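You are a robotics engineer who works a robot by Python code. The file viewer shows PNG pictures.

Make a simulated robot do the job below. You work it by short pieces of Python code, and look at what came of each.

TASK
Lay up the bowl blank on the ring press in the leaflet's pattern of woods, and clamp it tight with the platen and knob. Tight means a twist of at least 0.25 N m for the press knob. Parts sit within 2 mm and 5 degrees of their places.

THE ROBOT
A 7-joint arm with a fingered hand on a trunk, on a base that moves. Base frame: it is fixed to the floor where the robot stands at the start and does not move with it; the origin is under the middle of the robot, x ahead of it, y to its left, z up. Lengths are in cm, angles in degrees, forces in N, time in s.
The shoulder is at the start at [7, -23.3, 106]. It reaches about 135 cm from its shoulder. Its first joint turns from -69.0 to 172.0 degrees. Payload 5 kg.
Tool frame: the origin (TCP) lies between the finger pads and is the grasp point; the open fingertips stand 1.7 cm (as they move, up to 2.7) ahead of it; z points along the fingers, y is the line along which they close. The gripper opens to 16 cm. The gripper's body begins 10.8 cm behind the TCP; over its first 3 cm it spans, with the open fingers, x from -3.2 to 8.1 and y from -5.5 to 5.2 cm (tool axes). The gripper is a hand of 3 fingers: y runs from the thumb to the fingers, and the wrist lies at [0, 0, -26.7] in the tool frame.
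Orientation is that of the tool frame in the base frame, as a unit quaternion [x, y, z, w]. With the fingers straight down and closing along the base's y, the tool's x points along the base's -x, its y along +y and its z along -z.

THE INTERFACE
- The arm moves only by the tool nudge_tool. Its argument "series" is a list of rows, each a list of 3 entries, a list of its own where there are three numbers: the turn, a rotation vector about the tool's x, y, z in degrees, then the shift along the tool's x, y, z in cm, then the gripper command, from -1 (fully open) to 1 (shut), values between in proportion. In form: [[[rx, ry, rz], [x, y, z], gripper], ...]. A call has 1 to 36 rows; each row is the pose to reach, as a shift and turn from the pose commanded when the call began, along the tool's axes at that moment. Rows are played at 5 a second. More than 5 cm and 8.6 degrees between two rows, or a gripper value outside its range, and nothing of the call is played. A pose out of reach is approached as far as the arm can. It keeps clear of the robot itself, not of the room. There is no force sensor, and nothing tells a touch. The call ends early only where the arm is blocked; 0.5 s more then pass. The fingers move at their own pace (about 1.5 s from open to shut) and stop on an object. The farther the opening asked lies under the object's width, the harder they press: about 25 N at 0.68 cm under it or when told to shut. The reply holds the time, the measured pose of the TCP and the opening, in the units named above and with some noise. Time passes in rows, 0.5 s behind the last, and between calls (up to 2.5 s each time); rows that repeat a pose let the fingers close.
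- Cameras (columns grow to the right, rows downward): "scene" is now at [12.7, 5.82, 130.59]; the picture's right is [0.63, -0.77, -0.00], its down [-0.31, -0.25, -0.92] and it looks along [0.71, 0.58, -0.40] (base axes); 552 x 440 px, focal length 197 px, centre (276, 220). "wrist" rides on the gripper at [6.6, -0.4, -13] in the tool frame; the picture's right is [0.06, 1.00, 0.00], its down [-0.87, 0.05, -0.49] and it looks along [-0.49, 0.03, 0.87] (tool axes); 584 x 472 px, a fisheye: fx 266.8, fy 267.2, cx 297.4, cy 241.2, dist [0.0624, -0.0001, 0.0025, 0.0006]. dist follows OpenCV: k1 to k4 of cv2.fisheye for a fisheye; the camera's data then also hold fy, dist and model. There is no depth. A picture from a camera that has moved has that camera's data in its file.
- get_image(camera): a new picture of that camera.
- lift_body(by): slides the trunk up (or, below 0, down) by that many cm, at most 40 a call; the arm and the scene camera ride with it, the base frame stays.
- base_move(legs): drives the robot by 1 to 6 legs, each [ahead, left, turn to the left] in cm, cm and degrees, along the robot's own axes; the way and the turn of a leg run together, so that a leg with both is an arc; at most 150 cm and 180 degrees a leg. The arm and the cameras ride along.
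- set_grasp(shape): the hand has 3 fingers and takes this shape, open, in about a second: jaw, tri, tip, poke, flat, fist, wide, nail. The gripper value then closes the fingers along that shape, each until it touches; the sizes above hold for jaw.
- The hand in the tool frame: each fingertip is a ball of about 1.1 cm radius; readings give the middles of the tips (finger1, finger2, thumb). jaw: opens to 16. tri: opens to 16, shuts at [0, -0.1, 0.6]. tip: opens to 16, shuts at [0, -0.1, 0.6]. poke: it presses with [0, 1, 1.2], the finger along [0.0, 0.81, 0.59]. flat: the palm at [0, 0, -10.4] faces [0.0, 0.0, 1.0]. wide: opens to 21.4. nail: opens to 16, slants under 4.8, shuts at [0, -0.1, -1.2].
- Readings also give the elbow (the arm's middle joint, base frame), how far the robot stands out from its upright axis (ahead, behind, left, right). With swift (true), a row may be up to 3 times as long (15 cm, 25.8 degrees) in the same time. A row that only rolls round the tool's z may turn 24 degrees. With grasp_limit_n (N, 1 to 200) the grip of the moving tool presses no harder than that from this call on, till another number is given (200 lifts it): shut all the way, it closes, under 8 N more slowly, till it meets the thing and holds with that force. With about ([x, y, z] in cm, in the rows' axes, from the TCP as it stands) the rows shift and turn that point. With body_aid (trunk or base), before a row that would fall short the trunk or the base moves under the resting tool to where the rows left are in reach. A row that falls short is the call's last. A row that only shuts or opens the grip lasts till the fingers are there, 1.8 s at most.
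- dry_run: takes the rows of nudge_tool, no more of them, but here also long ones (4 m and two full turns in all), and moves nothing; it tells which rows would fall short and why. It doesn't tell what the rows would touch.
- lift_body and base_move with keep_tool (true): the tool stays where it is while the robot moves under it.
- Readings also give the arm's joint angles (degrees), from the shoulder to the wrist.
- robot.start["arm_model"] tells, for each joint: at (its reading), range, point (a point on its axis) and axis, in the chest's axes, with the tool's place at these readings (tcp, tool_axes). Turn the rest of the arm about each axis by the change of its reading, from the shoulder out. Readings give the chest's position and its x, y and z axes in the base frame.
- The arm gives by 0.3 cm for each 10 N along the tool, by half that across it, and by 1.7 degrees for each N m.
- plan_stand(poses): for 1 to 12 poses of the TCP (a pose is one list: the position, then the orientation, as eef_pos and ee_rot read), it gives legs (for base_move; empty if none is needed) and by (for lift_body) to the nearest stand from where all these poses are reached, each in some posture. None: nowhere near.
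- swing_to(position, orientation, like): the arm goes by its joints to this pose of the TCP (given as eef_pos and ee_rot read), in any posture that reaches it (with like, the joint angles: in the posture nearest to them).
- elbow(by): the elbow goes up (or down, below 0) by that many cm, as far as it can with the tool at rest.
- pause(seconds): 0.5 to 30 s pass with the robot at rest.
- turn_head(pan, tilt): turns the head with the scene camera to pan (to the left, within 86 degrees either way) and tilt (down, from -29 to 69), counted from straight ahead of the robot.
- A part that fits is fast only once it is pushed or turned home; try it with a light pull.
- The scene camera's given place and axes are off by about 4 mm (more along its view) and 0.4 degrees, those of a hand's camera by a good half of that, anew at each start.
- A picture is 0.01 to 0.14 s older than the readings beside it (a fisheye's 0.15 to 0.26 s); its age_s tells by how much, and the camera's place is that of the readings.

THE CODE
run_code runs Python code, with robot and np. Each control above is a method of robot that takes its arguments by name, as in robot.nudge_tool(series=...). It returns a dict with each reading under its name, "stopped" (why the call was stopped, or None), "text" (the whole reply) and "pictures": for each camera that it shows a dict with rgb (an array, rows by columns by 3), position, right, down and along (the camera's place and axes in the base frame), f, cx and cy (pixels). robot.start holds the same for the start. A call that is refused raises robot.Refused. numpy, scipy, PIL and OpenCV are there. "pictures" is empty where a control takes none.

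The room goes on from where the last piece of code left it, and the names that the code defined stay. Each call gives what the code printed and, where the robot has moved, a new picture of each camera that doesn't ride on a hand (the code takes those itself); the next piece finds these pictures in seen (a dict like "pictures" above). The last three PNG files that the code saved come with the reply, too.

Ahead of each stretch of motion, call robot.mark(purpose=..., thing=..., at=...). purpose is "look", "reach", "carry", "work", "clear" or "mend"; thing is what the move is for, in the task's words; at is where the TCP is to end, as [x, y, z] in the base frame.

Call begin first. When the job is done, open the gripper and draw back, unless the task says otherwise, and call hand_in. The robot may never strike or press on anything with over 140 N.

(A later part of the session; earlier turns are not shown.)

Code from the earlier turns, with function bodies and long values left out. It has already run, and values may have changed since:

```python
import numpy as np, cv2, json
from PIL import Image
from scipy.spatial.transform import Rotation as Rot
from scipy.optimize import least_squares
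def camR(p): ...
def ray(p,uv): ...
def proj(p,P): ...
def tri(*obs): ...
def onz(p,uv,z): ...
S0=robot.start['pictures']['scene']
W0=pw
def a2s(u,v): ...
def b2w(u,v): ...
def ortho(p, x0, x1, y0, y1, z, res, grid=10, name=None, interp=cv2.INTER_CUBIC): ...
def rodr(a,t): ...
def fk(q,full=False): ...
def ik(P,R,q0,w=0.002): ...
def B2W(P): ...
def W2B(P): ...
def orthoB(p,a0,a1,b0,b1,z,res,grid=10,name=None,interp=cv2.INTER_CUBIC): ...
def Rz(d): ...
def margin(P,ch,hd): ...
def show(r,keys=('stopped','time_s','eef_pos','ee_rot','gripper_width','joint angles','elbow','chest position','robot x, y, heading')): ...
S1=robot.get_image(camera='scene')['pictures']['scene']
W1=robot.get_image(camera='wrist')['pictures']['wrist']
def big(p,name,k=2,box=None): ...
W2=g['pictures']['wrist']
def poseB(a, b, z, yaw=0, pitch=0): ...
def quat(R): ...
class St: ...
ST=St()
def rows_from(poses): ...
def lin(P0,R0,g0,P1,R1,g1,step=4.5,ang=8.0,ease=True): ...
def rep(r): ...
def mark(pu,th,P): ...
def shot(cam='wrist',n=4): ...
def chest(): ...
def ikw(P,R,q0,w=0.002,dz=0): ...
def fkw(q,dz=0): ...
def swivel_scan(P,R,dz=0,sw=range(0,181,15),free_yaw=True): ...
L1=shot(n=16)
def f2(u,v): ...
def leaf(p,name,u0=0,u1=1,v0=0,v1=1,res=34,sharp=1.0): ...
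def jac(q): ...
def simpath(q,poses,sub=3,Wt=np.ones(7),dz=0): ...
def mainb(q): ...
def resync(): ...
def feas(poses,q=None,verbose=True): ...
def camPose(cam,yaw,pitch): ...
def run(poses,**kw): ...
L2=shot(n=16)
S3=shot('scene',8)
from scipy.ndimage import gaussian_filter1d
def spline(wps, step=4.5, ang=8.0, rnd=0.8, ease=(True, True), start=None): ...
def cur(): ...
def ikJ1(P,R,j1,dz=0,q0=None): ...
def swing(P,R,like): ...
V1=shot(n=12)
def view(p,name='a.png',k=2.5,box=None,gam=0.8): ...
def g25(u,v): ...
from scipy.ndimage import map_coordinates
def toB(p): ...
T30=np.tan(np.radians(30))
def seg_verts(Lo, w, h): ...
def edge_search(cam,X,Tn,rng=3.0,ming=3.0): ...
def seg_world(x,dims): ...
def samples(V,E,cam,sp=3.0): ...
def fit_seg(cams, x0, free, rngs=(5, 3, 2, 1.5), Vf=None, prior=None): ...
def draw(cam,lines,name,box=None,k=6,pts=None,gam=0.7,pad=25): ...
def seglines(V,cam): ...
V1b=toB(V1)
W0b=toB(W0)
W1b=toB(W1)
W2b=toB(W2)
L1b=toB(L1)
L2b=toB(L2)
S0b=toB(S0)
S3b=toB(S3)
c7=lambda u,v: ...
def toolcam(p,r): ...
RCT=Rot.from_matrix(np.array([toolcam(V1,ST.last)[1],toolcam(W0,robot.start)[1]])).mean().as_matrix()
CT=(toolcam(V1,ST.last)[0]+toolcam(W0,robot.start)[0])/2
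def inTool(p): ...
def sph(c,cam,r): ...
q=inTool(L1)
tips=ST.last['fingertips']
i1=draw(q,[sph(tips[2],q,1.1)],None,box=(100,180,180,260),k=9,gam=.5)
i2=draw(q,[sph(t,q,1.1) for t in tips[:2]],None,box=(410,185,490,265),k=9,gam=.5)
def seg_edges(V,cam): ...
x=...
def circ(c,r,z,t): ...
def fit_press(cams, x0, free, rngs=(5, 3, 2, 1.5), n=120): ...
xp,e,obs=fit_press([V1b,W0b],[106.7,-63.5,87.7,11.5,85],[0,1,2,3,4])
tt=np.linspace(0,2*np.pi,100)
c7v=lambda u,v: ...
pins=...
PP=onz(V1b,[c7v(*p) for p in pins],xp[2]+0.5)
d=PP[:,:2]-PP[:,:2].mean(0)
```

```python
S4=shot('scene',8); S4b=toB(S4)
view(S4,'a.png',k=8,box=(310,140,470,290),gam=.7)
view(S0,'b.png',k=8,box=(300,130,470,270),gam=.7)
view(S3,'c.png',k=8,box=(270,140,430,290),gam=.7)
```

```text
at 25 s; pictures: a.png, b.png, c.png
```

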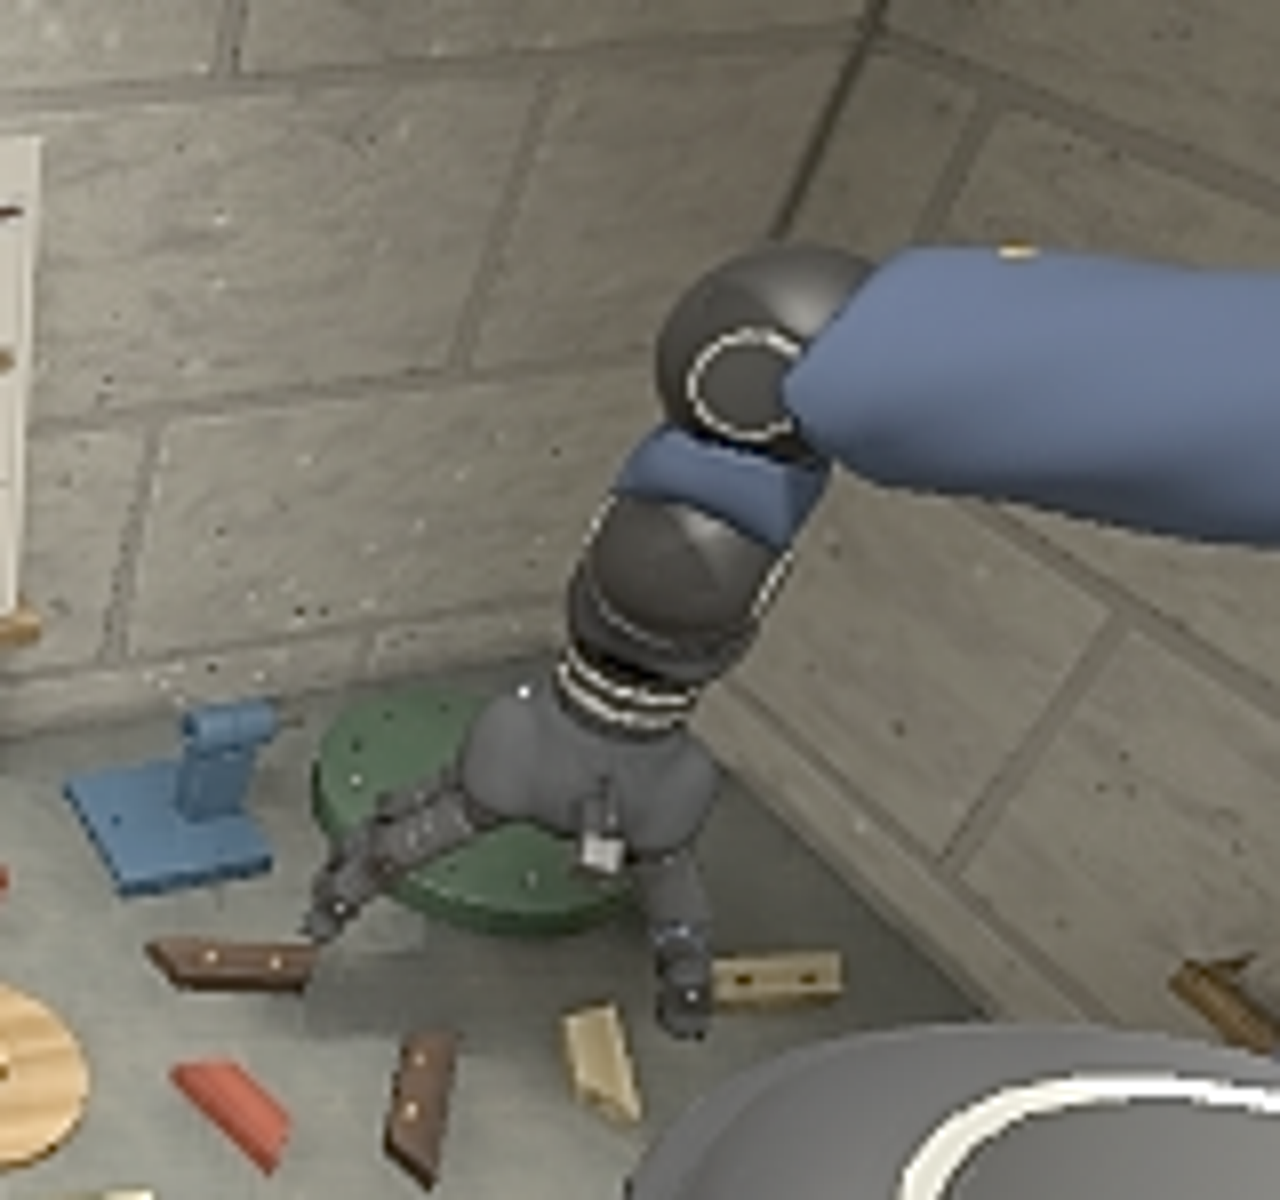

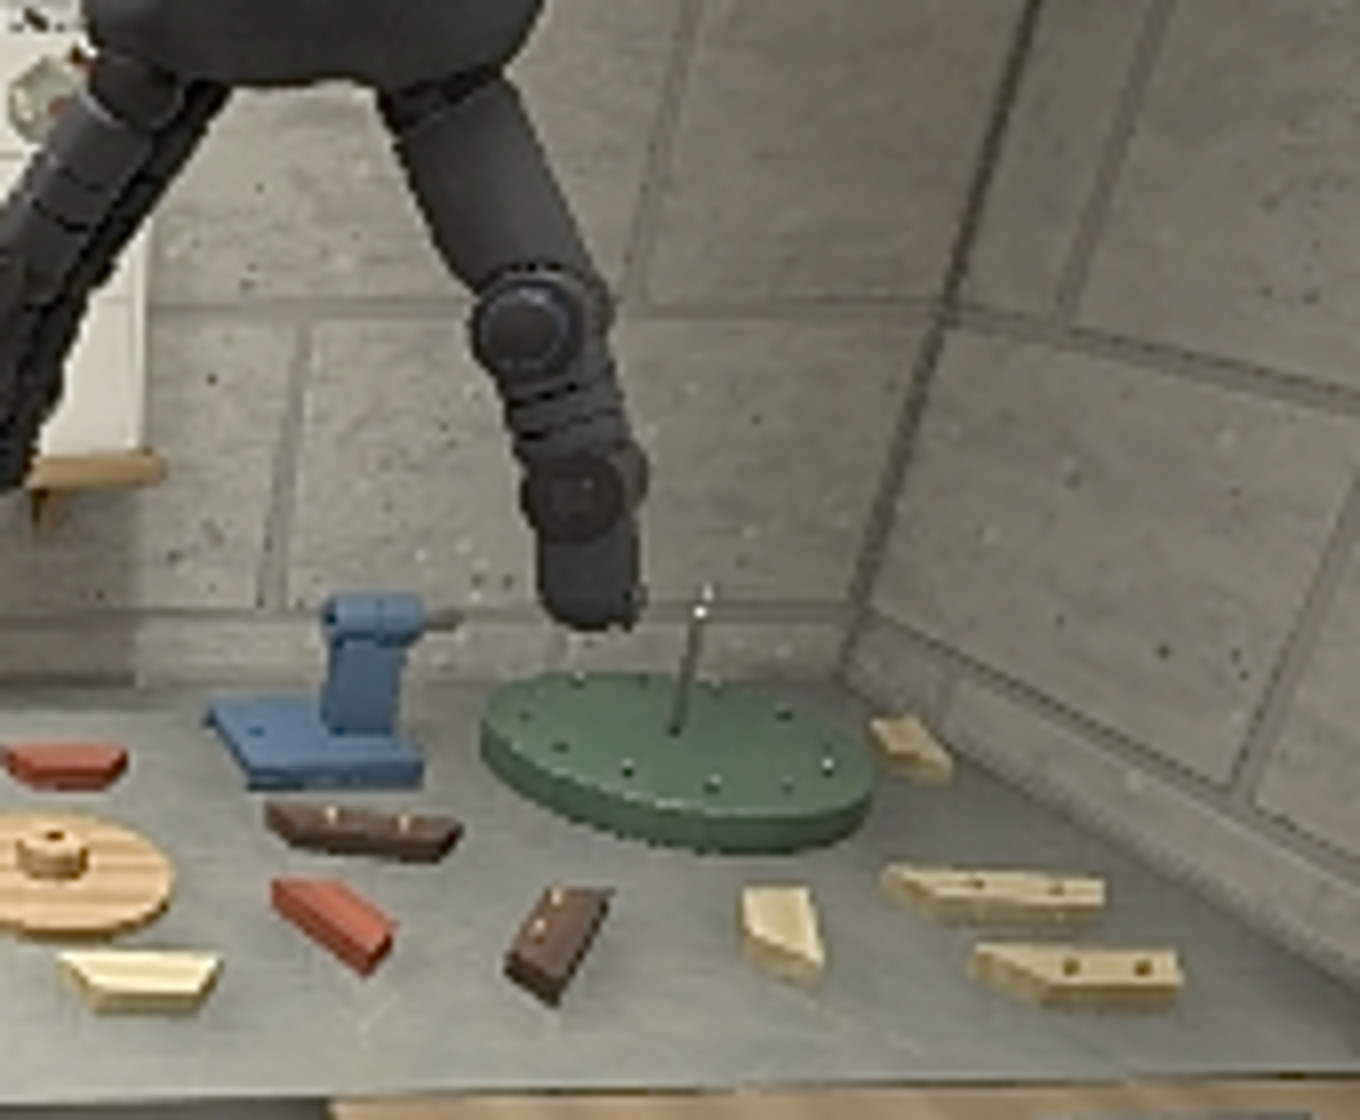

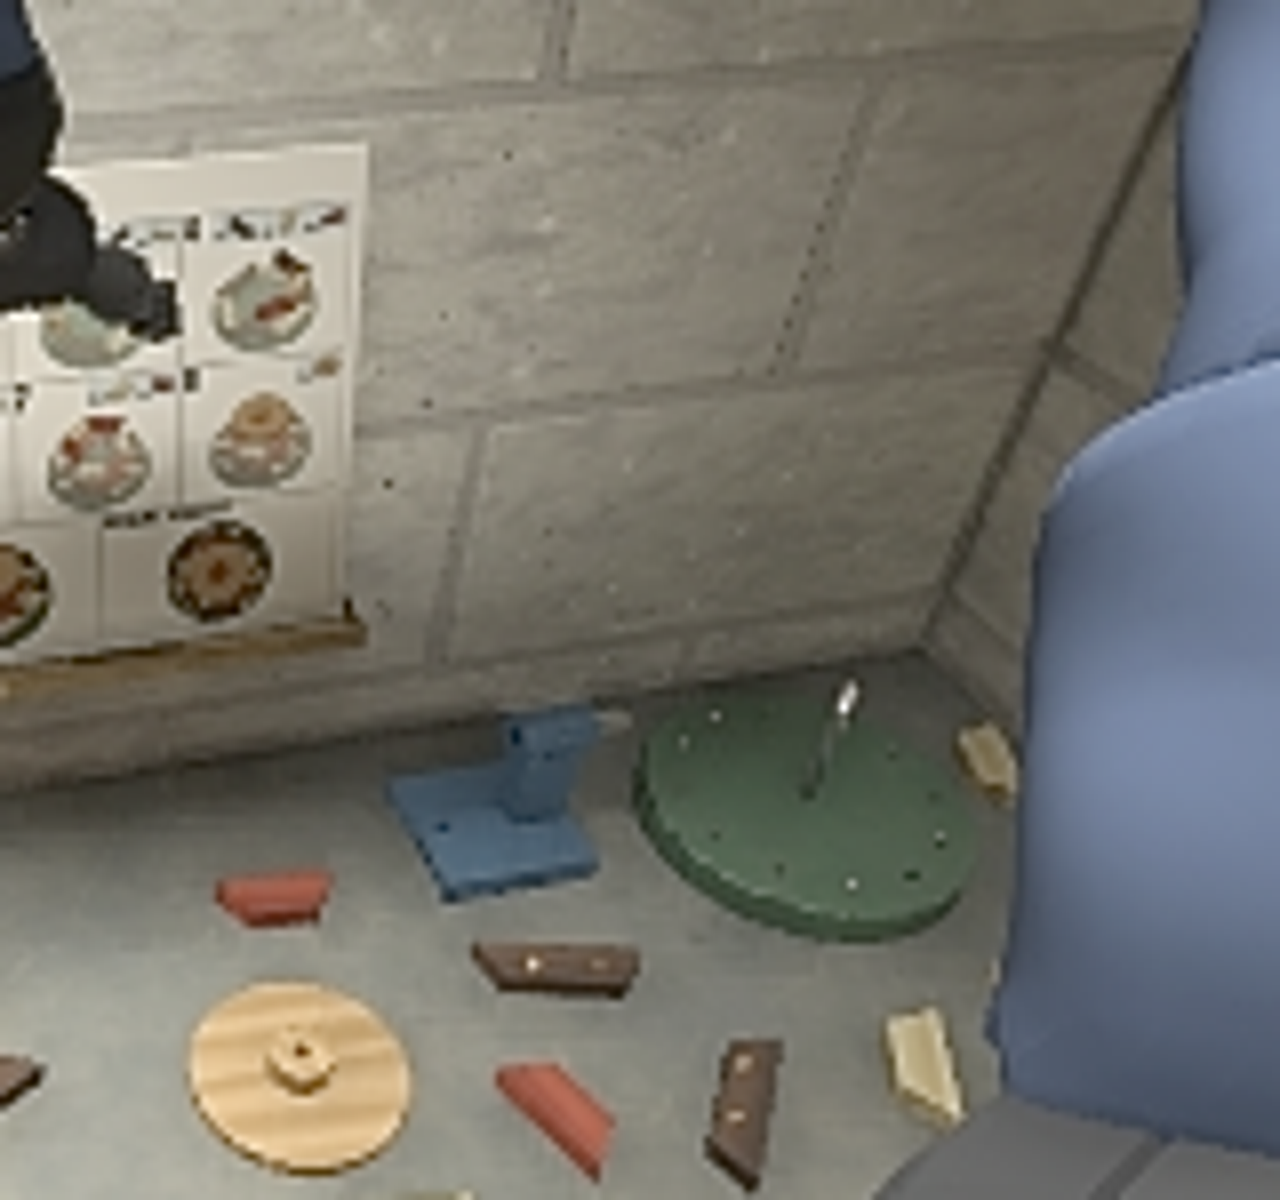

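```python
s0=lambda u,v:(300+u/8-.44,130+v/8-.44); s3=lambda u,v:(270+u/8-.44,140+v/8-.44); s4=lambda u,v:(310+u/8-.44,140+v/8-.44)
print('corner',tri((S0b,s0(838,680)),(S3b,s3(922,648)),(V1b,c7v(418,895))), onz(V1b,c7v(418,895),84.8),onz(S3b,s3(922,648),84.8))
print('corner hi',tri((S0b,s0(945,312)),(S3b,s3(1055,350))))
print('joint',tri((S0b,s0(305,315)),(S3b,s3(482,422))),tri((S0b,s0(270,612)),(S3b,s3(436,664))),tri((S0b,s0(632,308)),(S3b,s3(782,375))))
print('side joint',tri((S0b,s0(1238,795)),(S4b,s4(945,868))))
print('rodtip',tri((S0b,s0(708,585)),(S3b,s3(852,680))), 'base',tri((S0b,s0(677,733)),(S3b,s3(808,795))))
for p,uv in [(S0b,s0(708,585)),(S3b,s3(852,680)),(V1b,c7v(653,868))]:
    d=ray(p,uv)[0]; t=(np.array([107.3,-64.1])-p['position'][:2])@d[:2]/(d[:2]@d[:2]); print(p['position']+d*t)
print('tail top',tri((S0b,s0(372,595)),(S3b,s3(550,712))),'tip',tri((S0b,s0(460,620)),(S3b,s3(630,718))))
print('c1',onz(V1b,[c7v(85,635),c7v(228,795),c7v(293,748),c7v(212,660)],86.5))
print('L2 corner',onz(L2b,f2(1372,950),84.8))
```

```text
corner (array([123.31, -86.15,  85.06]), [0.4, 0.4, 2.0]) [122.82 -85.93  84.8 ] [123.95 -86.78  84.8 ]
corner hi (array([123.93, -86.9 , 112.91]), [0.2, 0.2])
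joint (array([123.27, -41.21, 113.1 ]), [0.1, 0.1]) (array([123.71, -41.46,  91.29]), [0.1, 0.1]) (array([124.43, -64.74, 113.25]), [0.1, 0.1])
side joint (array([ 91.26, -86.91,  91.07]), [0.4, 0.3])
rodtip (array([107.83, -64.26,  98.42]), [0.2, 0.1]) base (array([106.95, -63.79,  88.38]), [0.2, 0.2])
[107.42 -63.92  98.53]
[107.46 -63.95  98.8 ]
[107.31 -64.08  95.95]
tail top (array([110.84, -43.59,  96.92]), [0.2, 0.2]) tip (array([110.77, -49.88,  95.17]), [0.1, 0.1])
c1 [[104.19 -81.27  86.5 ]
 [112.45 -84.07  86.5 ]
 [111.27 -80.18  86.5 ]
 [106.74 -78.85  86.5 ]]
L2 corner [121.89 -88.11  84.8 ]
at 25 s; pictures: none, as the robot has not moved
```

```python
def gw(w): return 1-w/8
def goto(wps,pu=None,th=None,check=True,**kw):
    sp={k:kw.pop(k) for k in ('step','ang','rnd') if k in kw}
    path=spline([cur()]+[list(w) for w in wps],**sp)
    if check:
        d=robot.dry_run(series=rows_from(path[:36]))
        if 'every row is in reach' not in d['text']: print(d['text']); raise RuntimeError('dry run')
    if pu: mark(pu,th,path[-1][0])
    r=run(path,**kw); ST.yaw=wps[-1][3]; rep(r)
    if ST.bad: raise RuntimeError('short')
    return r
r=goto([(85.2,-46.1,92,-38.6,0,gw(5))],'reach','first dark segment',step=2.0); print(r['fingertips'])
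V2=shot(n=12); V2b=toB(V2); view(V2)
S5=shot('scene',6); view(S5,'b.png',k=8,box=(310,160,470,300),gam=.7)
```

```text
t 26.9 B [ 85.3  -45.99  92.01] err [0.1  0.11 0.01] rot [0.07 0.09 0.12] w 7.39 q [75.2, 106.9, -103.6, 114.9, -62.9, -7.7, 69.5] elb [ 52.57 -65.06 148.23] chz 145.84
[[1.47, 4.02, 0.76], [-1.5, 4.04, 0.76], [-0.01, -5.5, 0.45]]
at 27 s; pictures: scene, a.png, b.png
```

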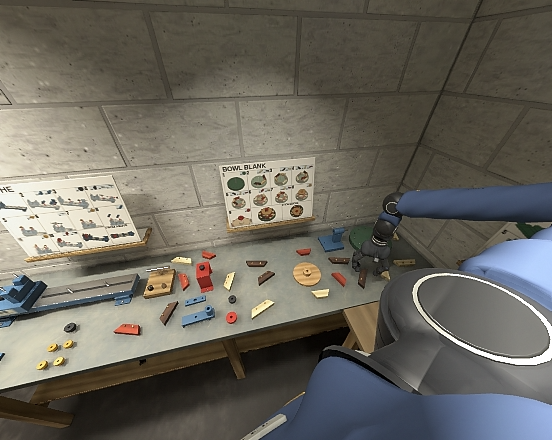

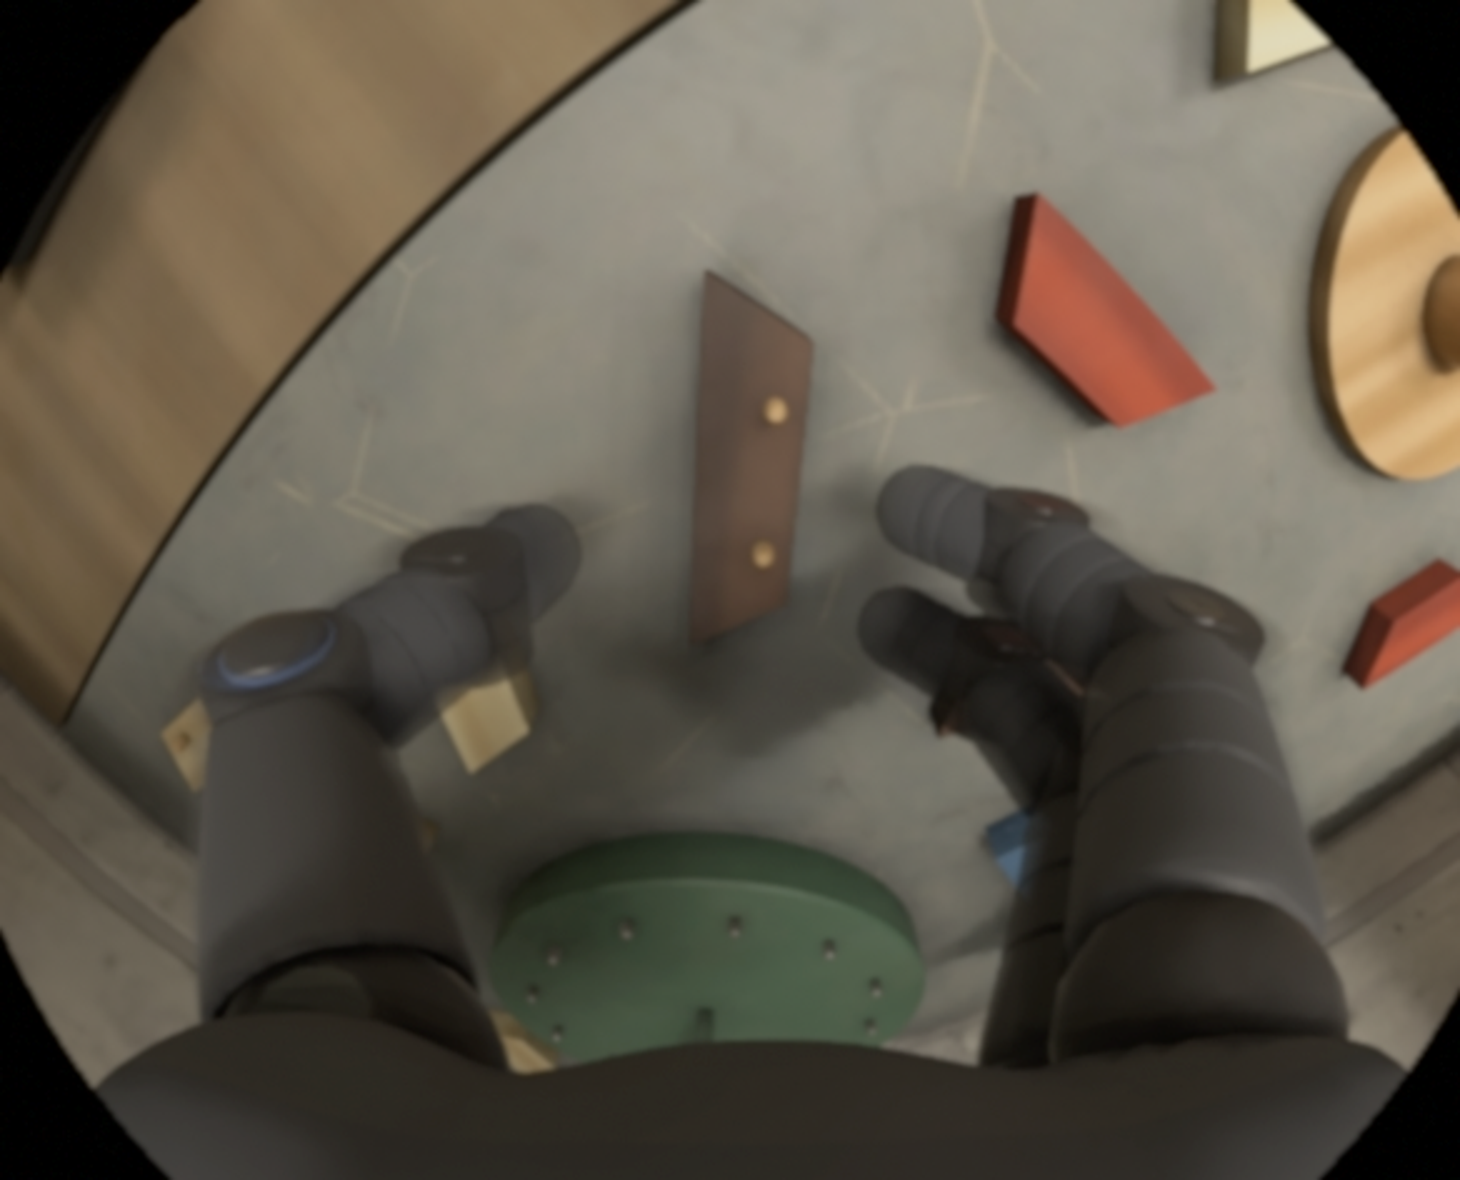

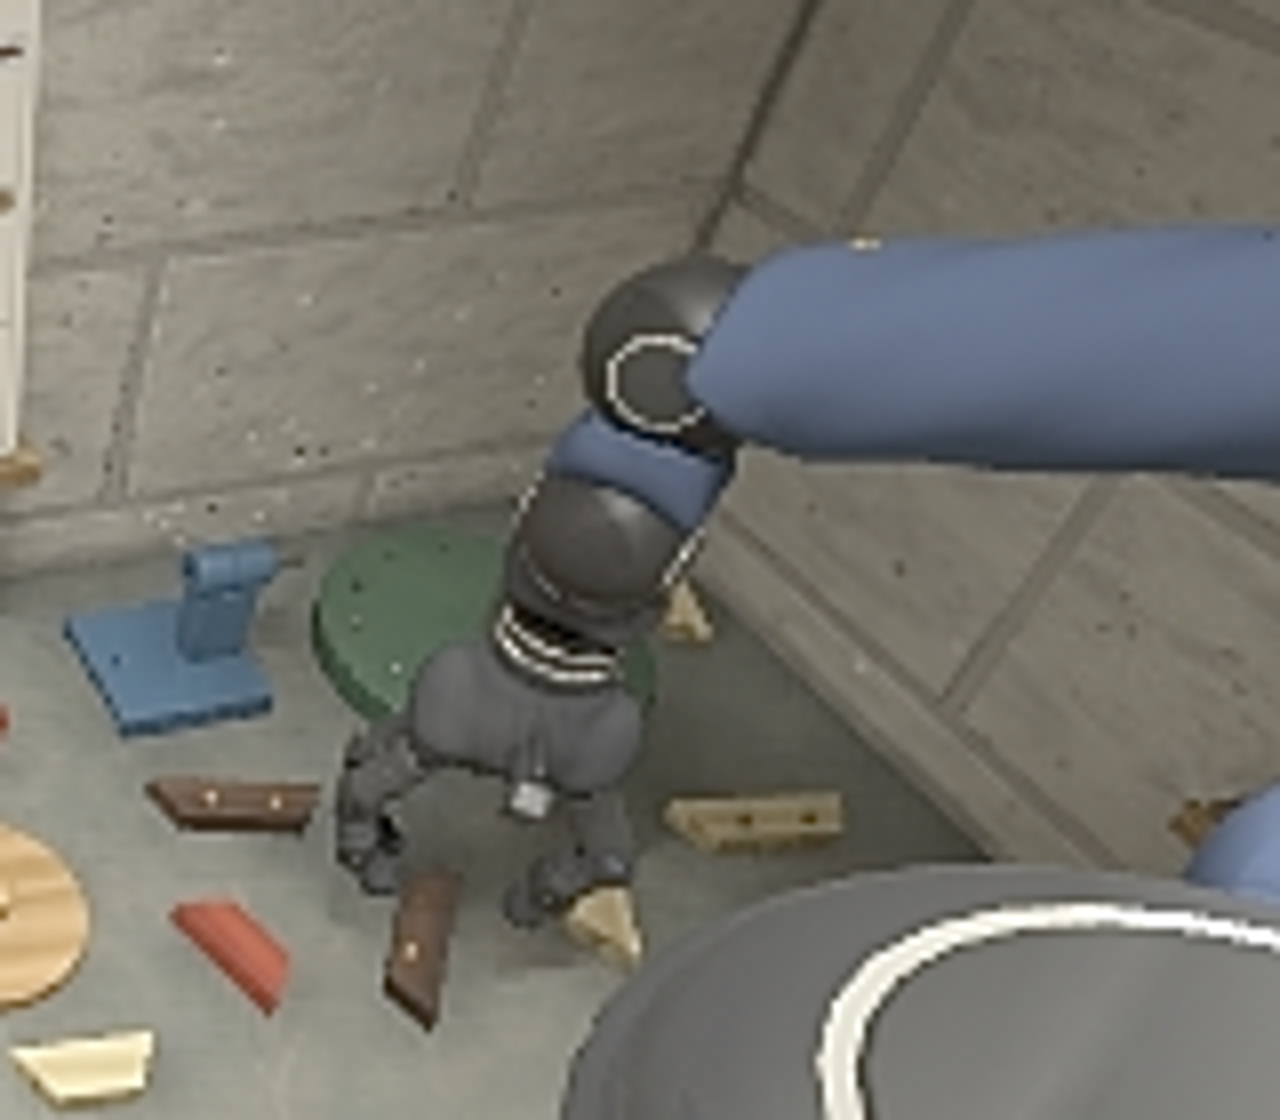

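```python
V2=shot(n=12); V2b=toB(V2); view(V2,gam=.6)
d=robot.dry_run(series=[[[0,0,0],[0,0,0],ST.g]]); print(d['text'])
def sideview(p,x,name=None,res=50):
    q=inTool(p); ys=np.arange(-12,12,1/res); zs=np.arange(-13,3,1/res); Y,Z=np.meshgrid(ys,zs)
    uv=proj(q,np.stack([np.full_like(Y,x),Y,Z],-1)).astype(np.float32)
    im=cv2.remap((255*(p['rgb']/255.)**.5).astype(np.uint8),uv[...,0],uv[...,1],cv2.INTER_CUBIC)
    for y in range(-11,12):
        for z in range(-12,3): cv2.drawMarker(im,(int((y+12)*res),int((z+13)*res)),(0,255,255),cv2.MARKER_CROSS,5,1)
        cv2.putText(im,str(y),(int((y+12)*res)-8,12),0,.45,(255,255,0),1)
    for z in range(-12,3): cv2.putText(im,str(z),(2,int((z+13)*res)+4),0,.45,(255,255,0),1)
    if name: Image.fromarray(im).save(name)
    return im
sideview(V2,0,'b.png'); sideview(V2,1.5,'c.png');
```

```text
every row is in reach
fingertips at the last pose, as now bent (base frame): [[92.9, 24.6, 91.3], [95.9, 24.8, 91.3], [94.7, 16.9, 91.5]]
at 27 s; pictures: scene, a.png, b.png, c.png
```

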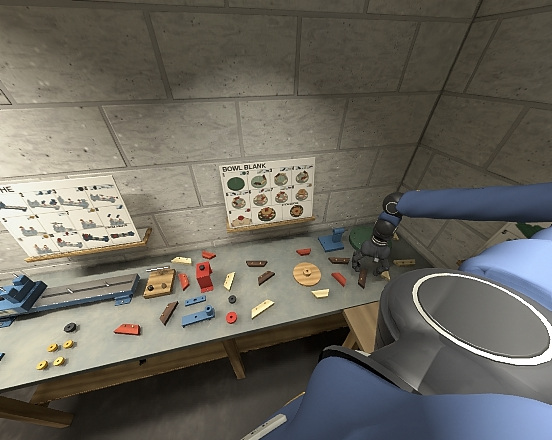

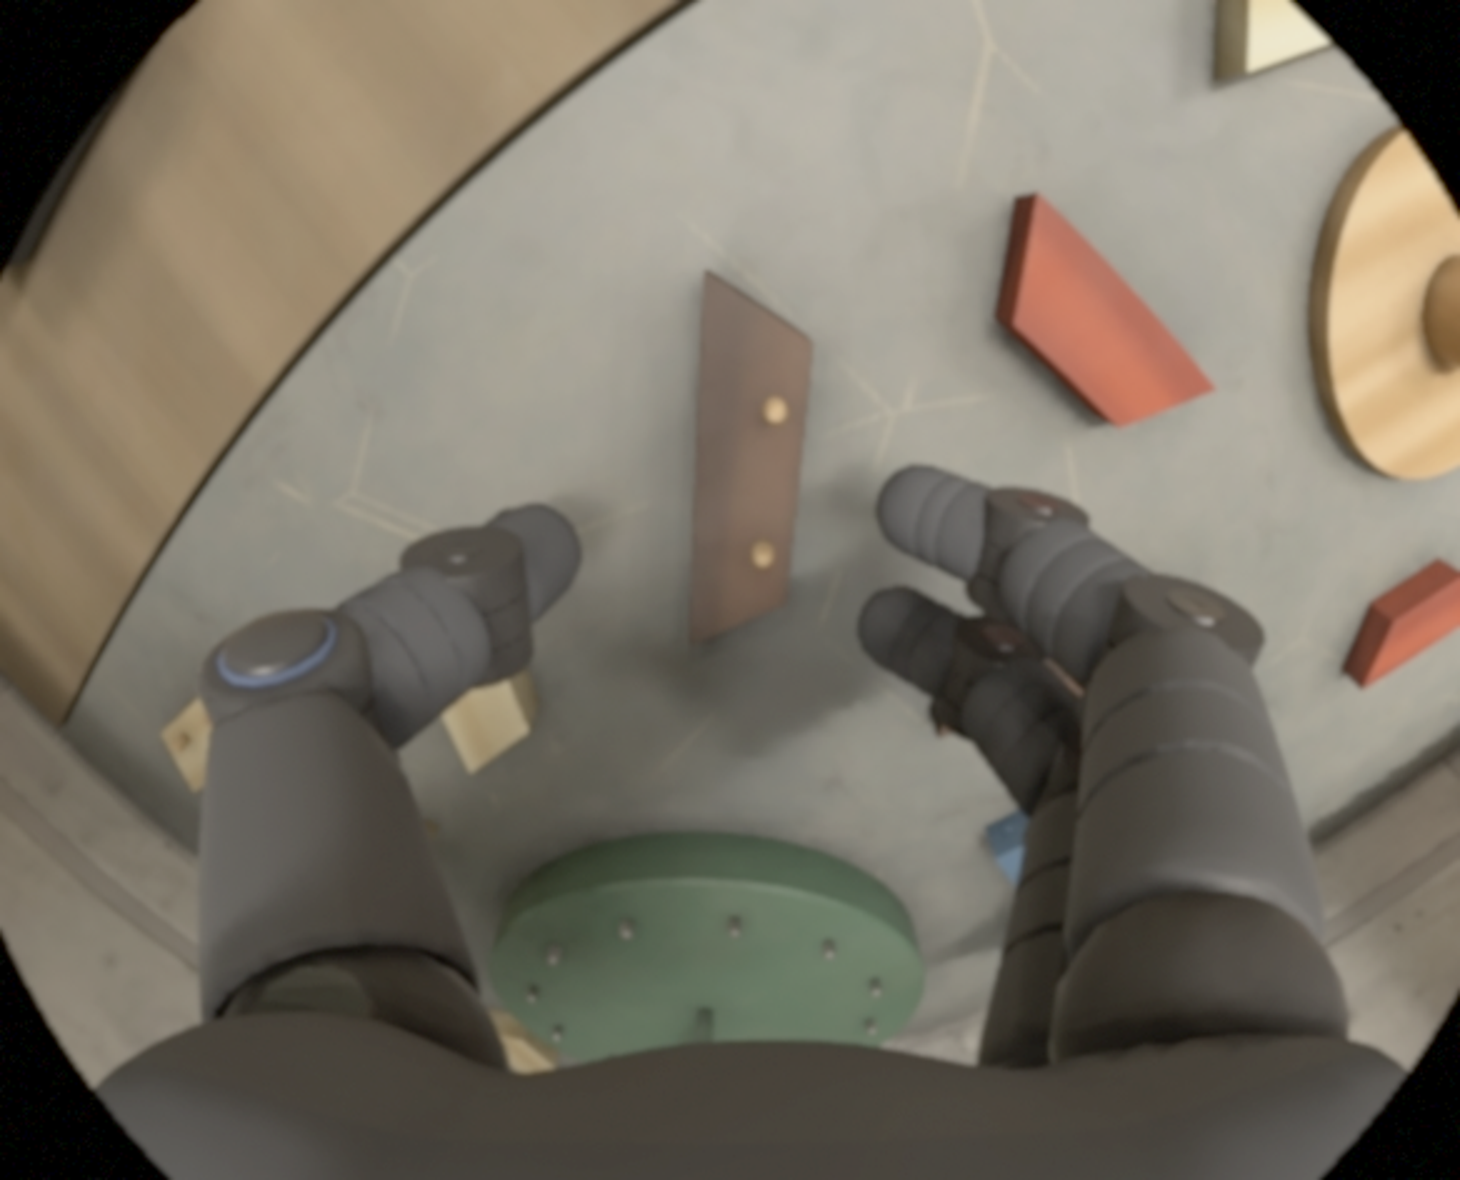

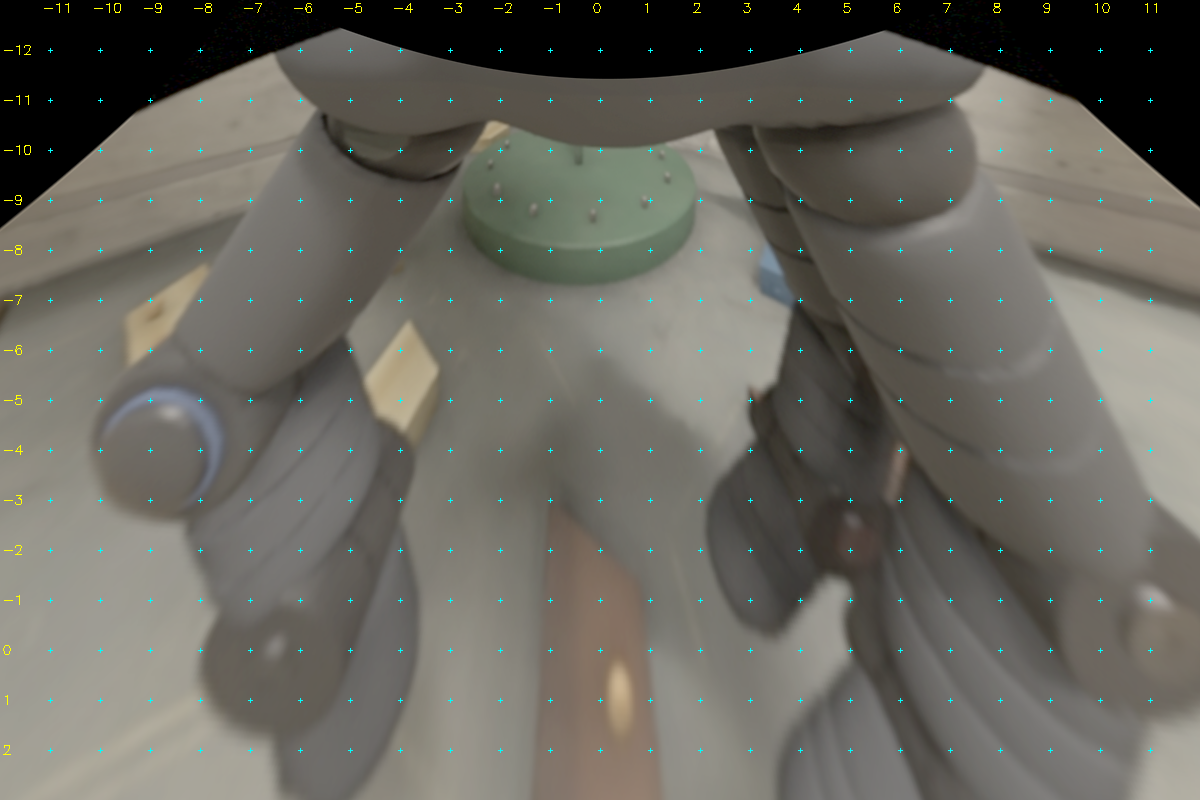

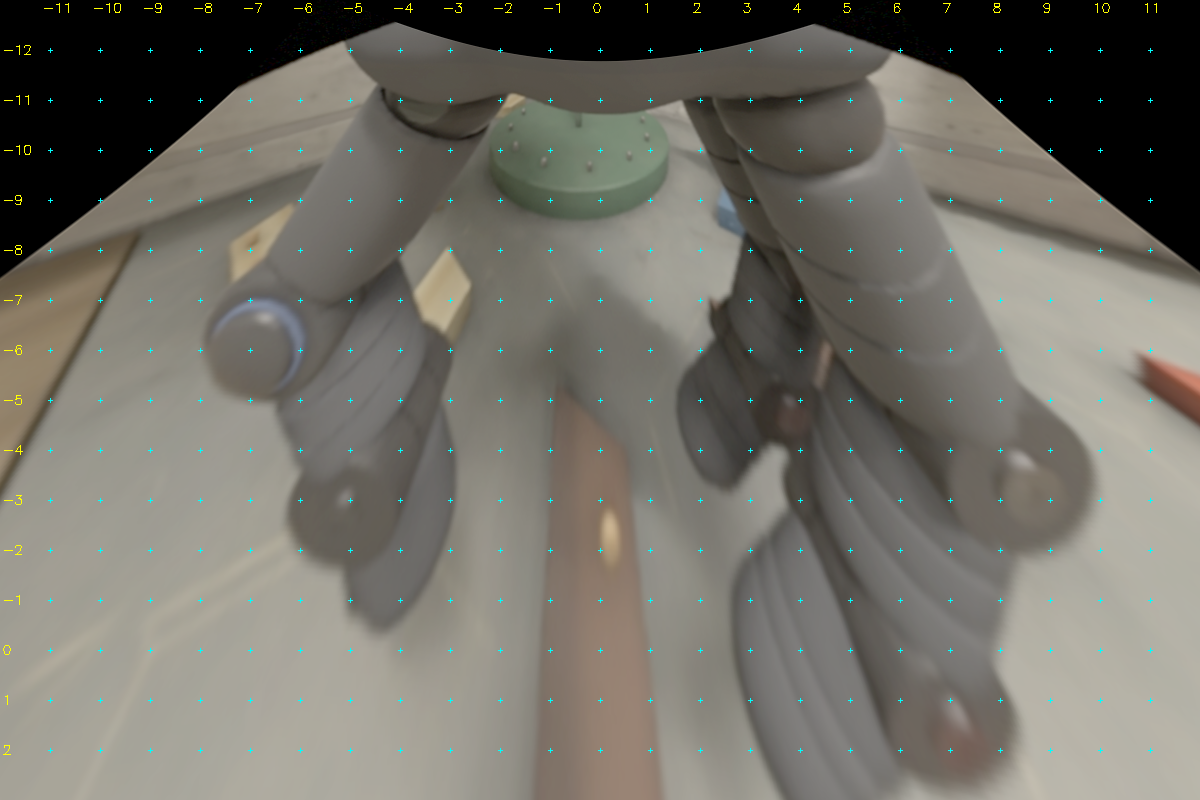

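```python
def fixpose(p,r=None):
    # blend the camera's own reading with the commanded pose
    q=dict(p); return q
def handmask(c,thr=None):
    return c
for n,x0 in [('dL1',[85.2,-46.1,84.9,-128.6,11.5,3.1,1.6]),('rS1',[87.2,-35,84.9,110,8.0,3.1,1.6])]:
    x,e,obs=fit_seg([V1b,V2b],x0,list(range(7)),rngs=(7,4,2,1.5)); print(n,x,x[2]+x[6],e)
    draw(V2b,seglines(seg_world(x[:4],x[4:]),V2b),n+'.png',pts=obs[1][4])
for n,a,b in [('dow1',(773,395),(776,411)),('dow2',(764,494),(763,554)),('scr',(860,394),(893,411)),('scr2',(922,136),(990,45)),('redc',(1012,404),(1121,426)),('redc2',(1089,377),(1215,389)),('pin',(739,799),(735,927)),('pin',(654,803),(627,930))]:
    print(n,tri((V1b,g25(*a)),(V2b,g25(*b))))
xp,e,obs=fit_press([V1b,V2b],[107.3,-64.1,87.4,11.8,84.8],[0,1,2,3,4]); print(xp,e)
print(V2['cmdR'].T@(V2['position']-V2['cmdP']), np.degrees(Rot.from_matrix(RCT.T@V2['cmdR'].T@camR(V2)).as_rotvec()))
```

```text
dL1 [  85.09  -45.95   84.84 -128.64   11.68    3.11    1.64] 86.48099416633112 0.26765770897344543
rS1 [ 86.98 -34.98  86.98 109.9    8.45   3.2   -0.1 ] 86.87527769838333 0.15702126113616763
dow1 (array([ 83.88, -44.11,  86.76]), [0.1, 0.1])
dow2 (array([ 87.14, -46.76,  87.13]), [0.0, 0.1])
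scr (array([ 87.02, -41.05,  82.42]), [0.8, 1.1])
scr2 (array([ 78.4 , -32.88,  84.43]), [0.7, 1.0])
redc (array([ 89.16, -35.96,  87.98]), [0.0, 0.0])
redc2 (array([ 90.43, -32.01,  86.77]), [0.1, 0.2])
pin (array([100.18, -57.03,  88.63]), [0.2, 0.2])
pin (array([ 97.82, -61.03,  88.69]), [0.0, 0.0])
[106.67 -63.58  87.86  11.55  85.27] 0.36399475233750844
[  6.4   -0.44 -12.99] [ 0.04  0.15 -0.18]
at 27 s; pictures: dL1.png, rS1.png
```

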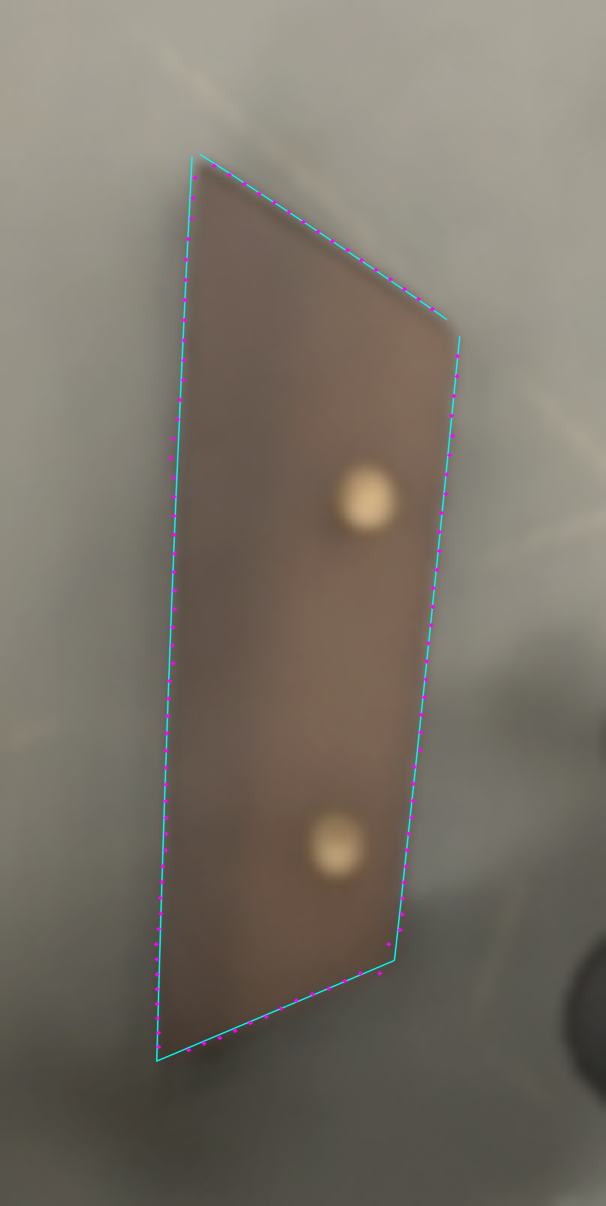

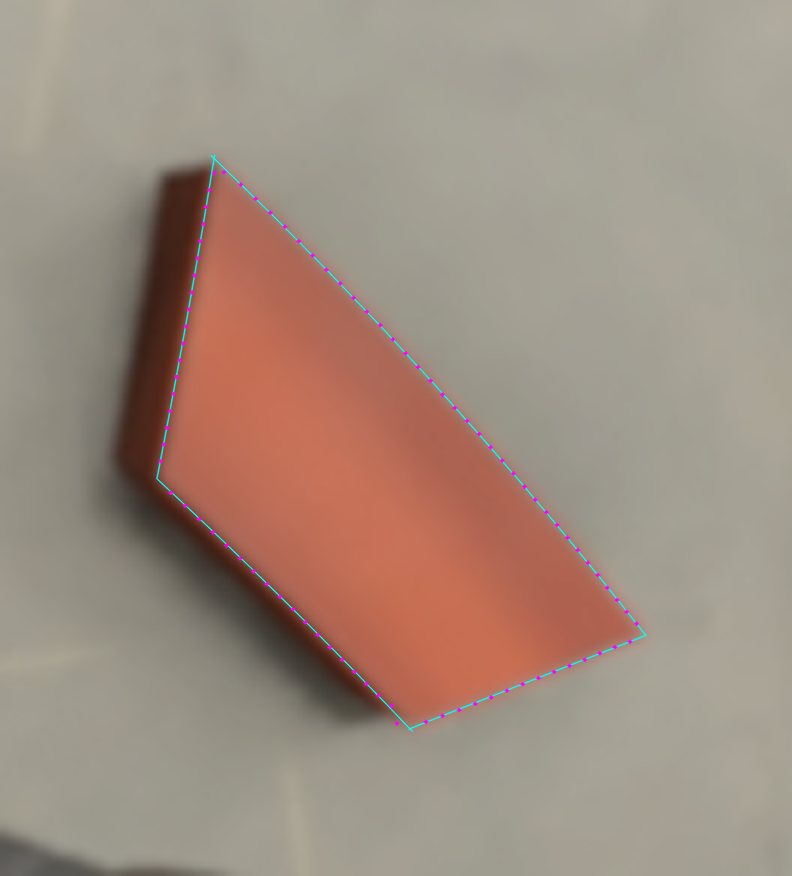

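```python
gl=cv2.cvtColor(L1['rgb'],cv2.COLOR_RGB2GRAY); g2=cv2.cvtColor(W0['rgb'],cv2.COLOR_RGB2GRAY)
m=((gl<75)&(g2<75)).astype(np.uint8); m=cv2.morphologyEx(m,cv2.MORPH_CLOSE,np.ones((9,9),np.uint8))
n_,lab=cv2.connectedComponents(m); keep=np.isin(lab,[lab[460,290],lab[2,2],lab[2,580],lab[300,130],lab[300,480]])&(m>0)
MOPEN=cv2.dilate(keep.astype(np.uint8),np.ones((11,11),np.uint8))>0
def polymask(polys,base=None):
    m=np.zeros((472,584),np.uint8)
    for p in polys: cv2.fillPoly(m,[np.round(np.array(p)/2.5).astype(np.int32)],1)
    m[412:]=1
    yy,xx=np.mgrid[:472,:584]; m[np.hypot(xx-297,yy-241)>320]=1
    return cv2.dilate(m,np.ones((9,9),np.uint8))>0
MV2=polymask([[(200,1030),(200,640),(340,590),(400,530),(540,500),(585,550),(535,630),(535,680),(400,750),(510,1070)],[(980,1070),(1020,810),(930,730),(855,630),(875,500),(920,460),(1090,490),(1270,620),(1350,1040)]])
for c in (W0b,W1b,W2b,L1b,L2b,V1b): c['mask']=MOPEN
V2b['mask']=MV2
G=dict(zt=84.9,h=1.6,w=3.1,L1=11.6,L2=10.2,L3=8.3,pa=107.1,pb=-64.0,pz=87.5,pR=11.7,bias=0.0)
SEG={'dL1':[85.1,-45.95,-128.6,1],'dL2':[96.8,-39.8,-15.5,1],'dL3':[104.8,3.2,-11,1],'cL1':[80.5,4.3,-160,1],'cL2':[89,-72,-3,1],'cL3':[81,-71,-2,1],
'rS1':[87.1,-34.95,110,3],'cS1':[81.1,-22.5,-4.4,3],'cS2':[84.9,-58.2,-116,3],'rS2':[106.7,-23.5,-5,3],'cS3':[108.6,-81.2,-109,3],'rS3':[116.5,28.3,-35,3],
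'dM1':[95.3,0,-152,2],'dM2':[87,43,-115,2],'rM1':[83,57,-195,2],'rM2':[102,39,-70,2],'cM1':[97,17.5,-110,2],'cM2':[115.5,42,-200,2]}
def segV(n,G=G,S=SEG): s=S[n]; return seg_world([s[0],s[1],G['zt'],s[2]],(G['L%d'%s[3]],G['w'],G['h']))
def ortho_ann(c,name,a0,a1,b0,b1,res):
    im=ortho(c,a0,a1,b0,b1,86.5,res,grid=5)
    for n in SEG:
        V=segV(n)[4:]; p=np.c_[(b1-V[:,1])*res,(a1-V[:,0])*res]
        cv2.polylines(im,[np.round(p).astype(np.int32)],True,(0,255,0),1,cv2.LINE_AA); cv2.putText(im,n,tuple(p.mean(0).astype(int)+[-10,-22]),0,.5,(255,255,255),1)
    Image.fromarray(im).save(name)
ortho_ann(W0b,'a.png',70,125,-90,10,14); ortho_ann(W2b,'b.png',70,125,-30,70,14); ortho_ann(S3b,'c.png',70,125,-30,70,14)
```

```text
at 27 s; pictures: a.png, b.png, c.png
```

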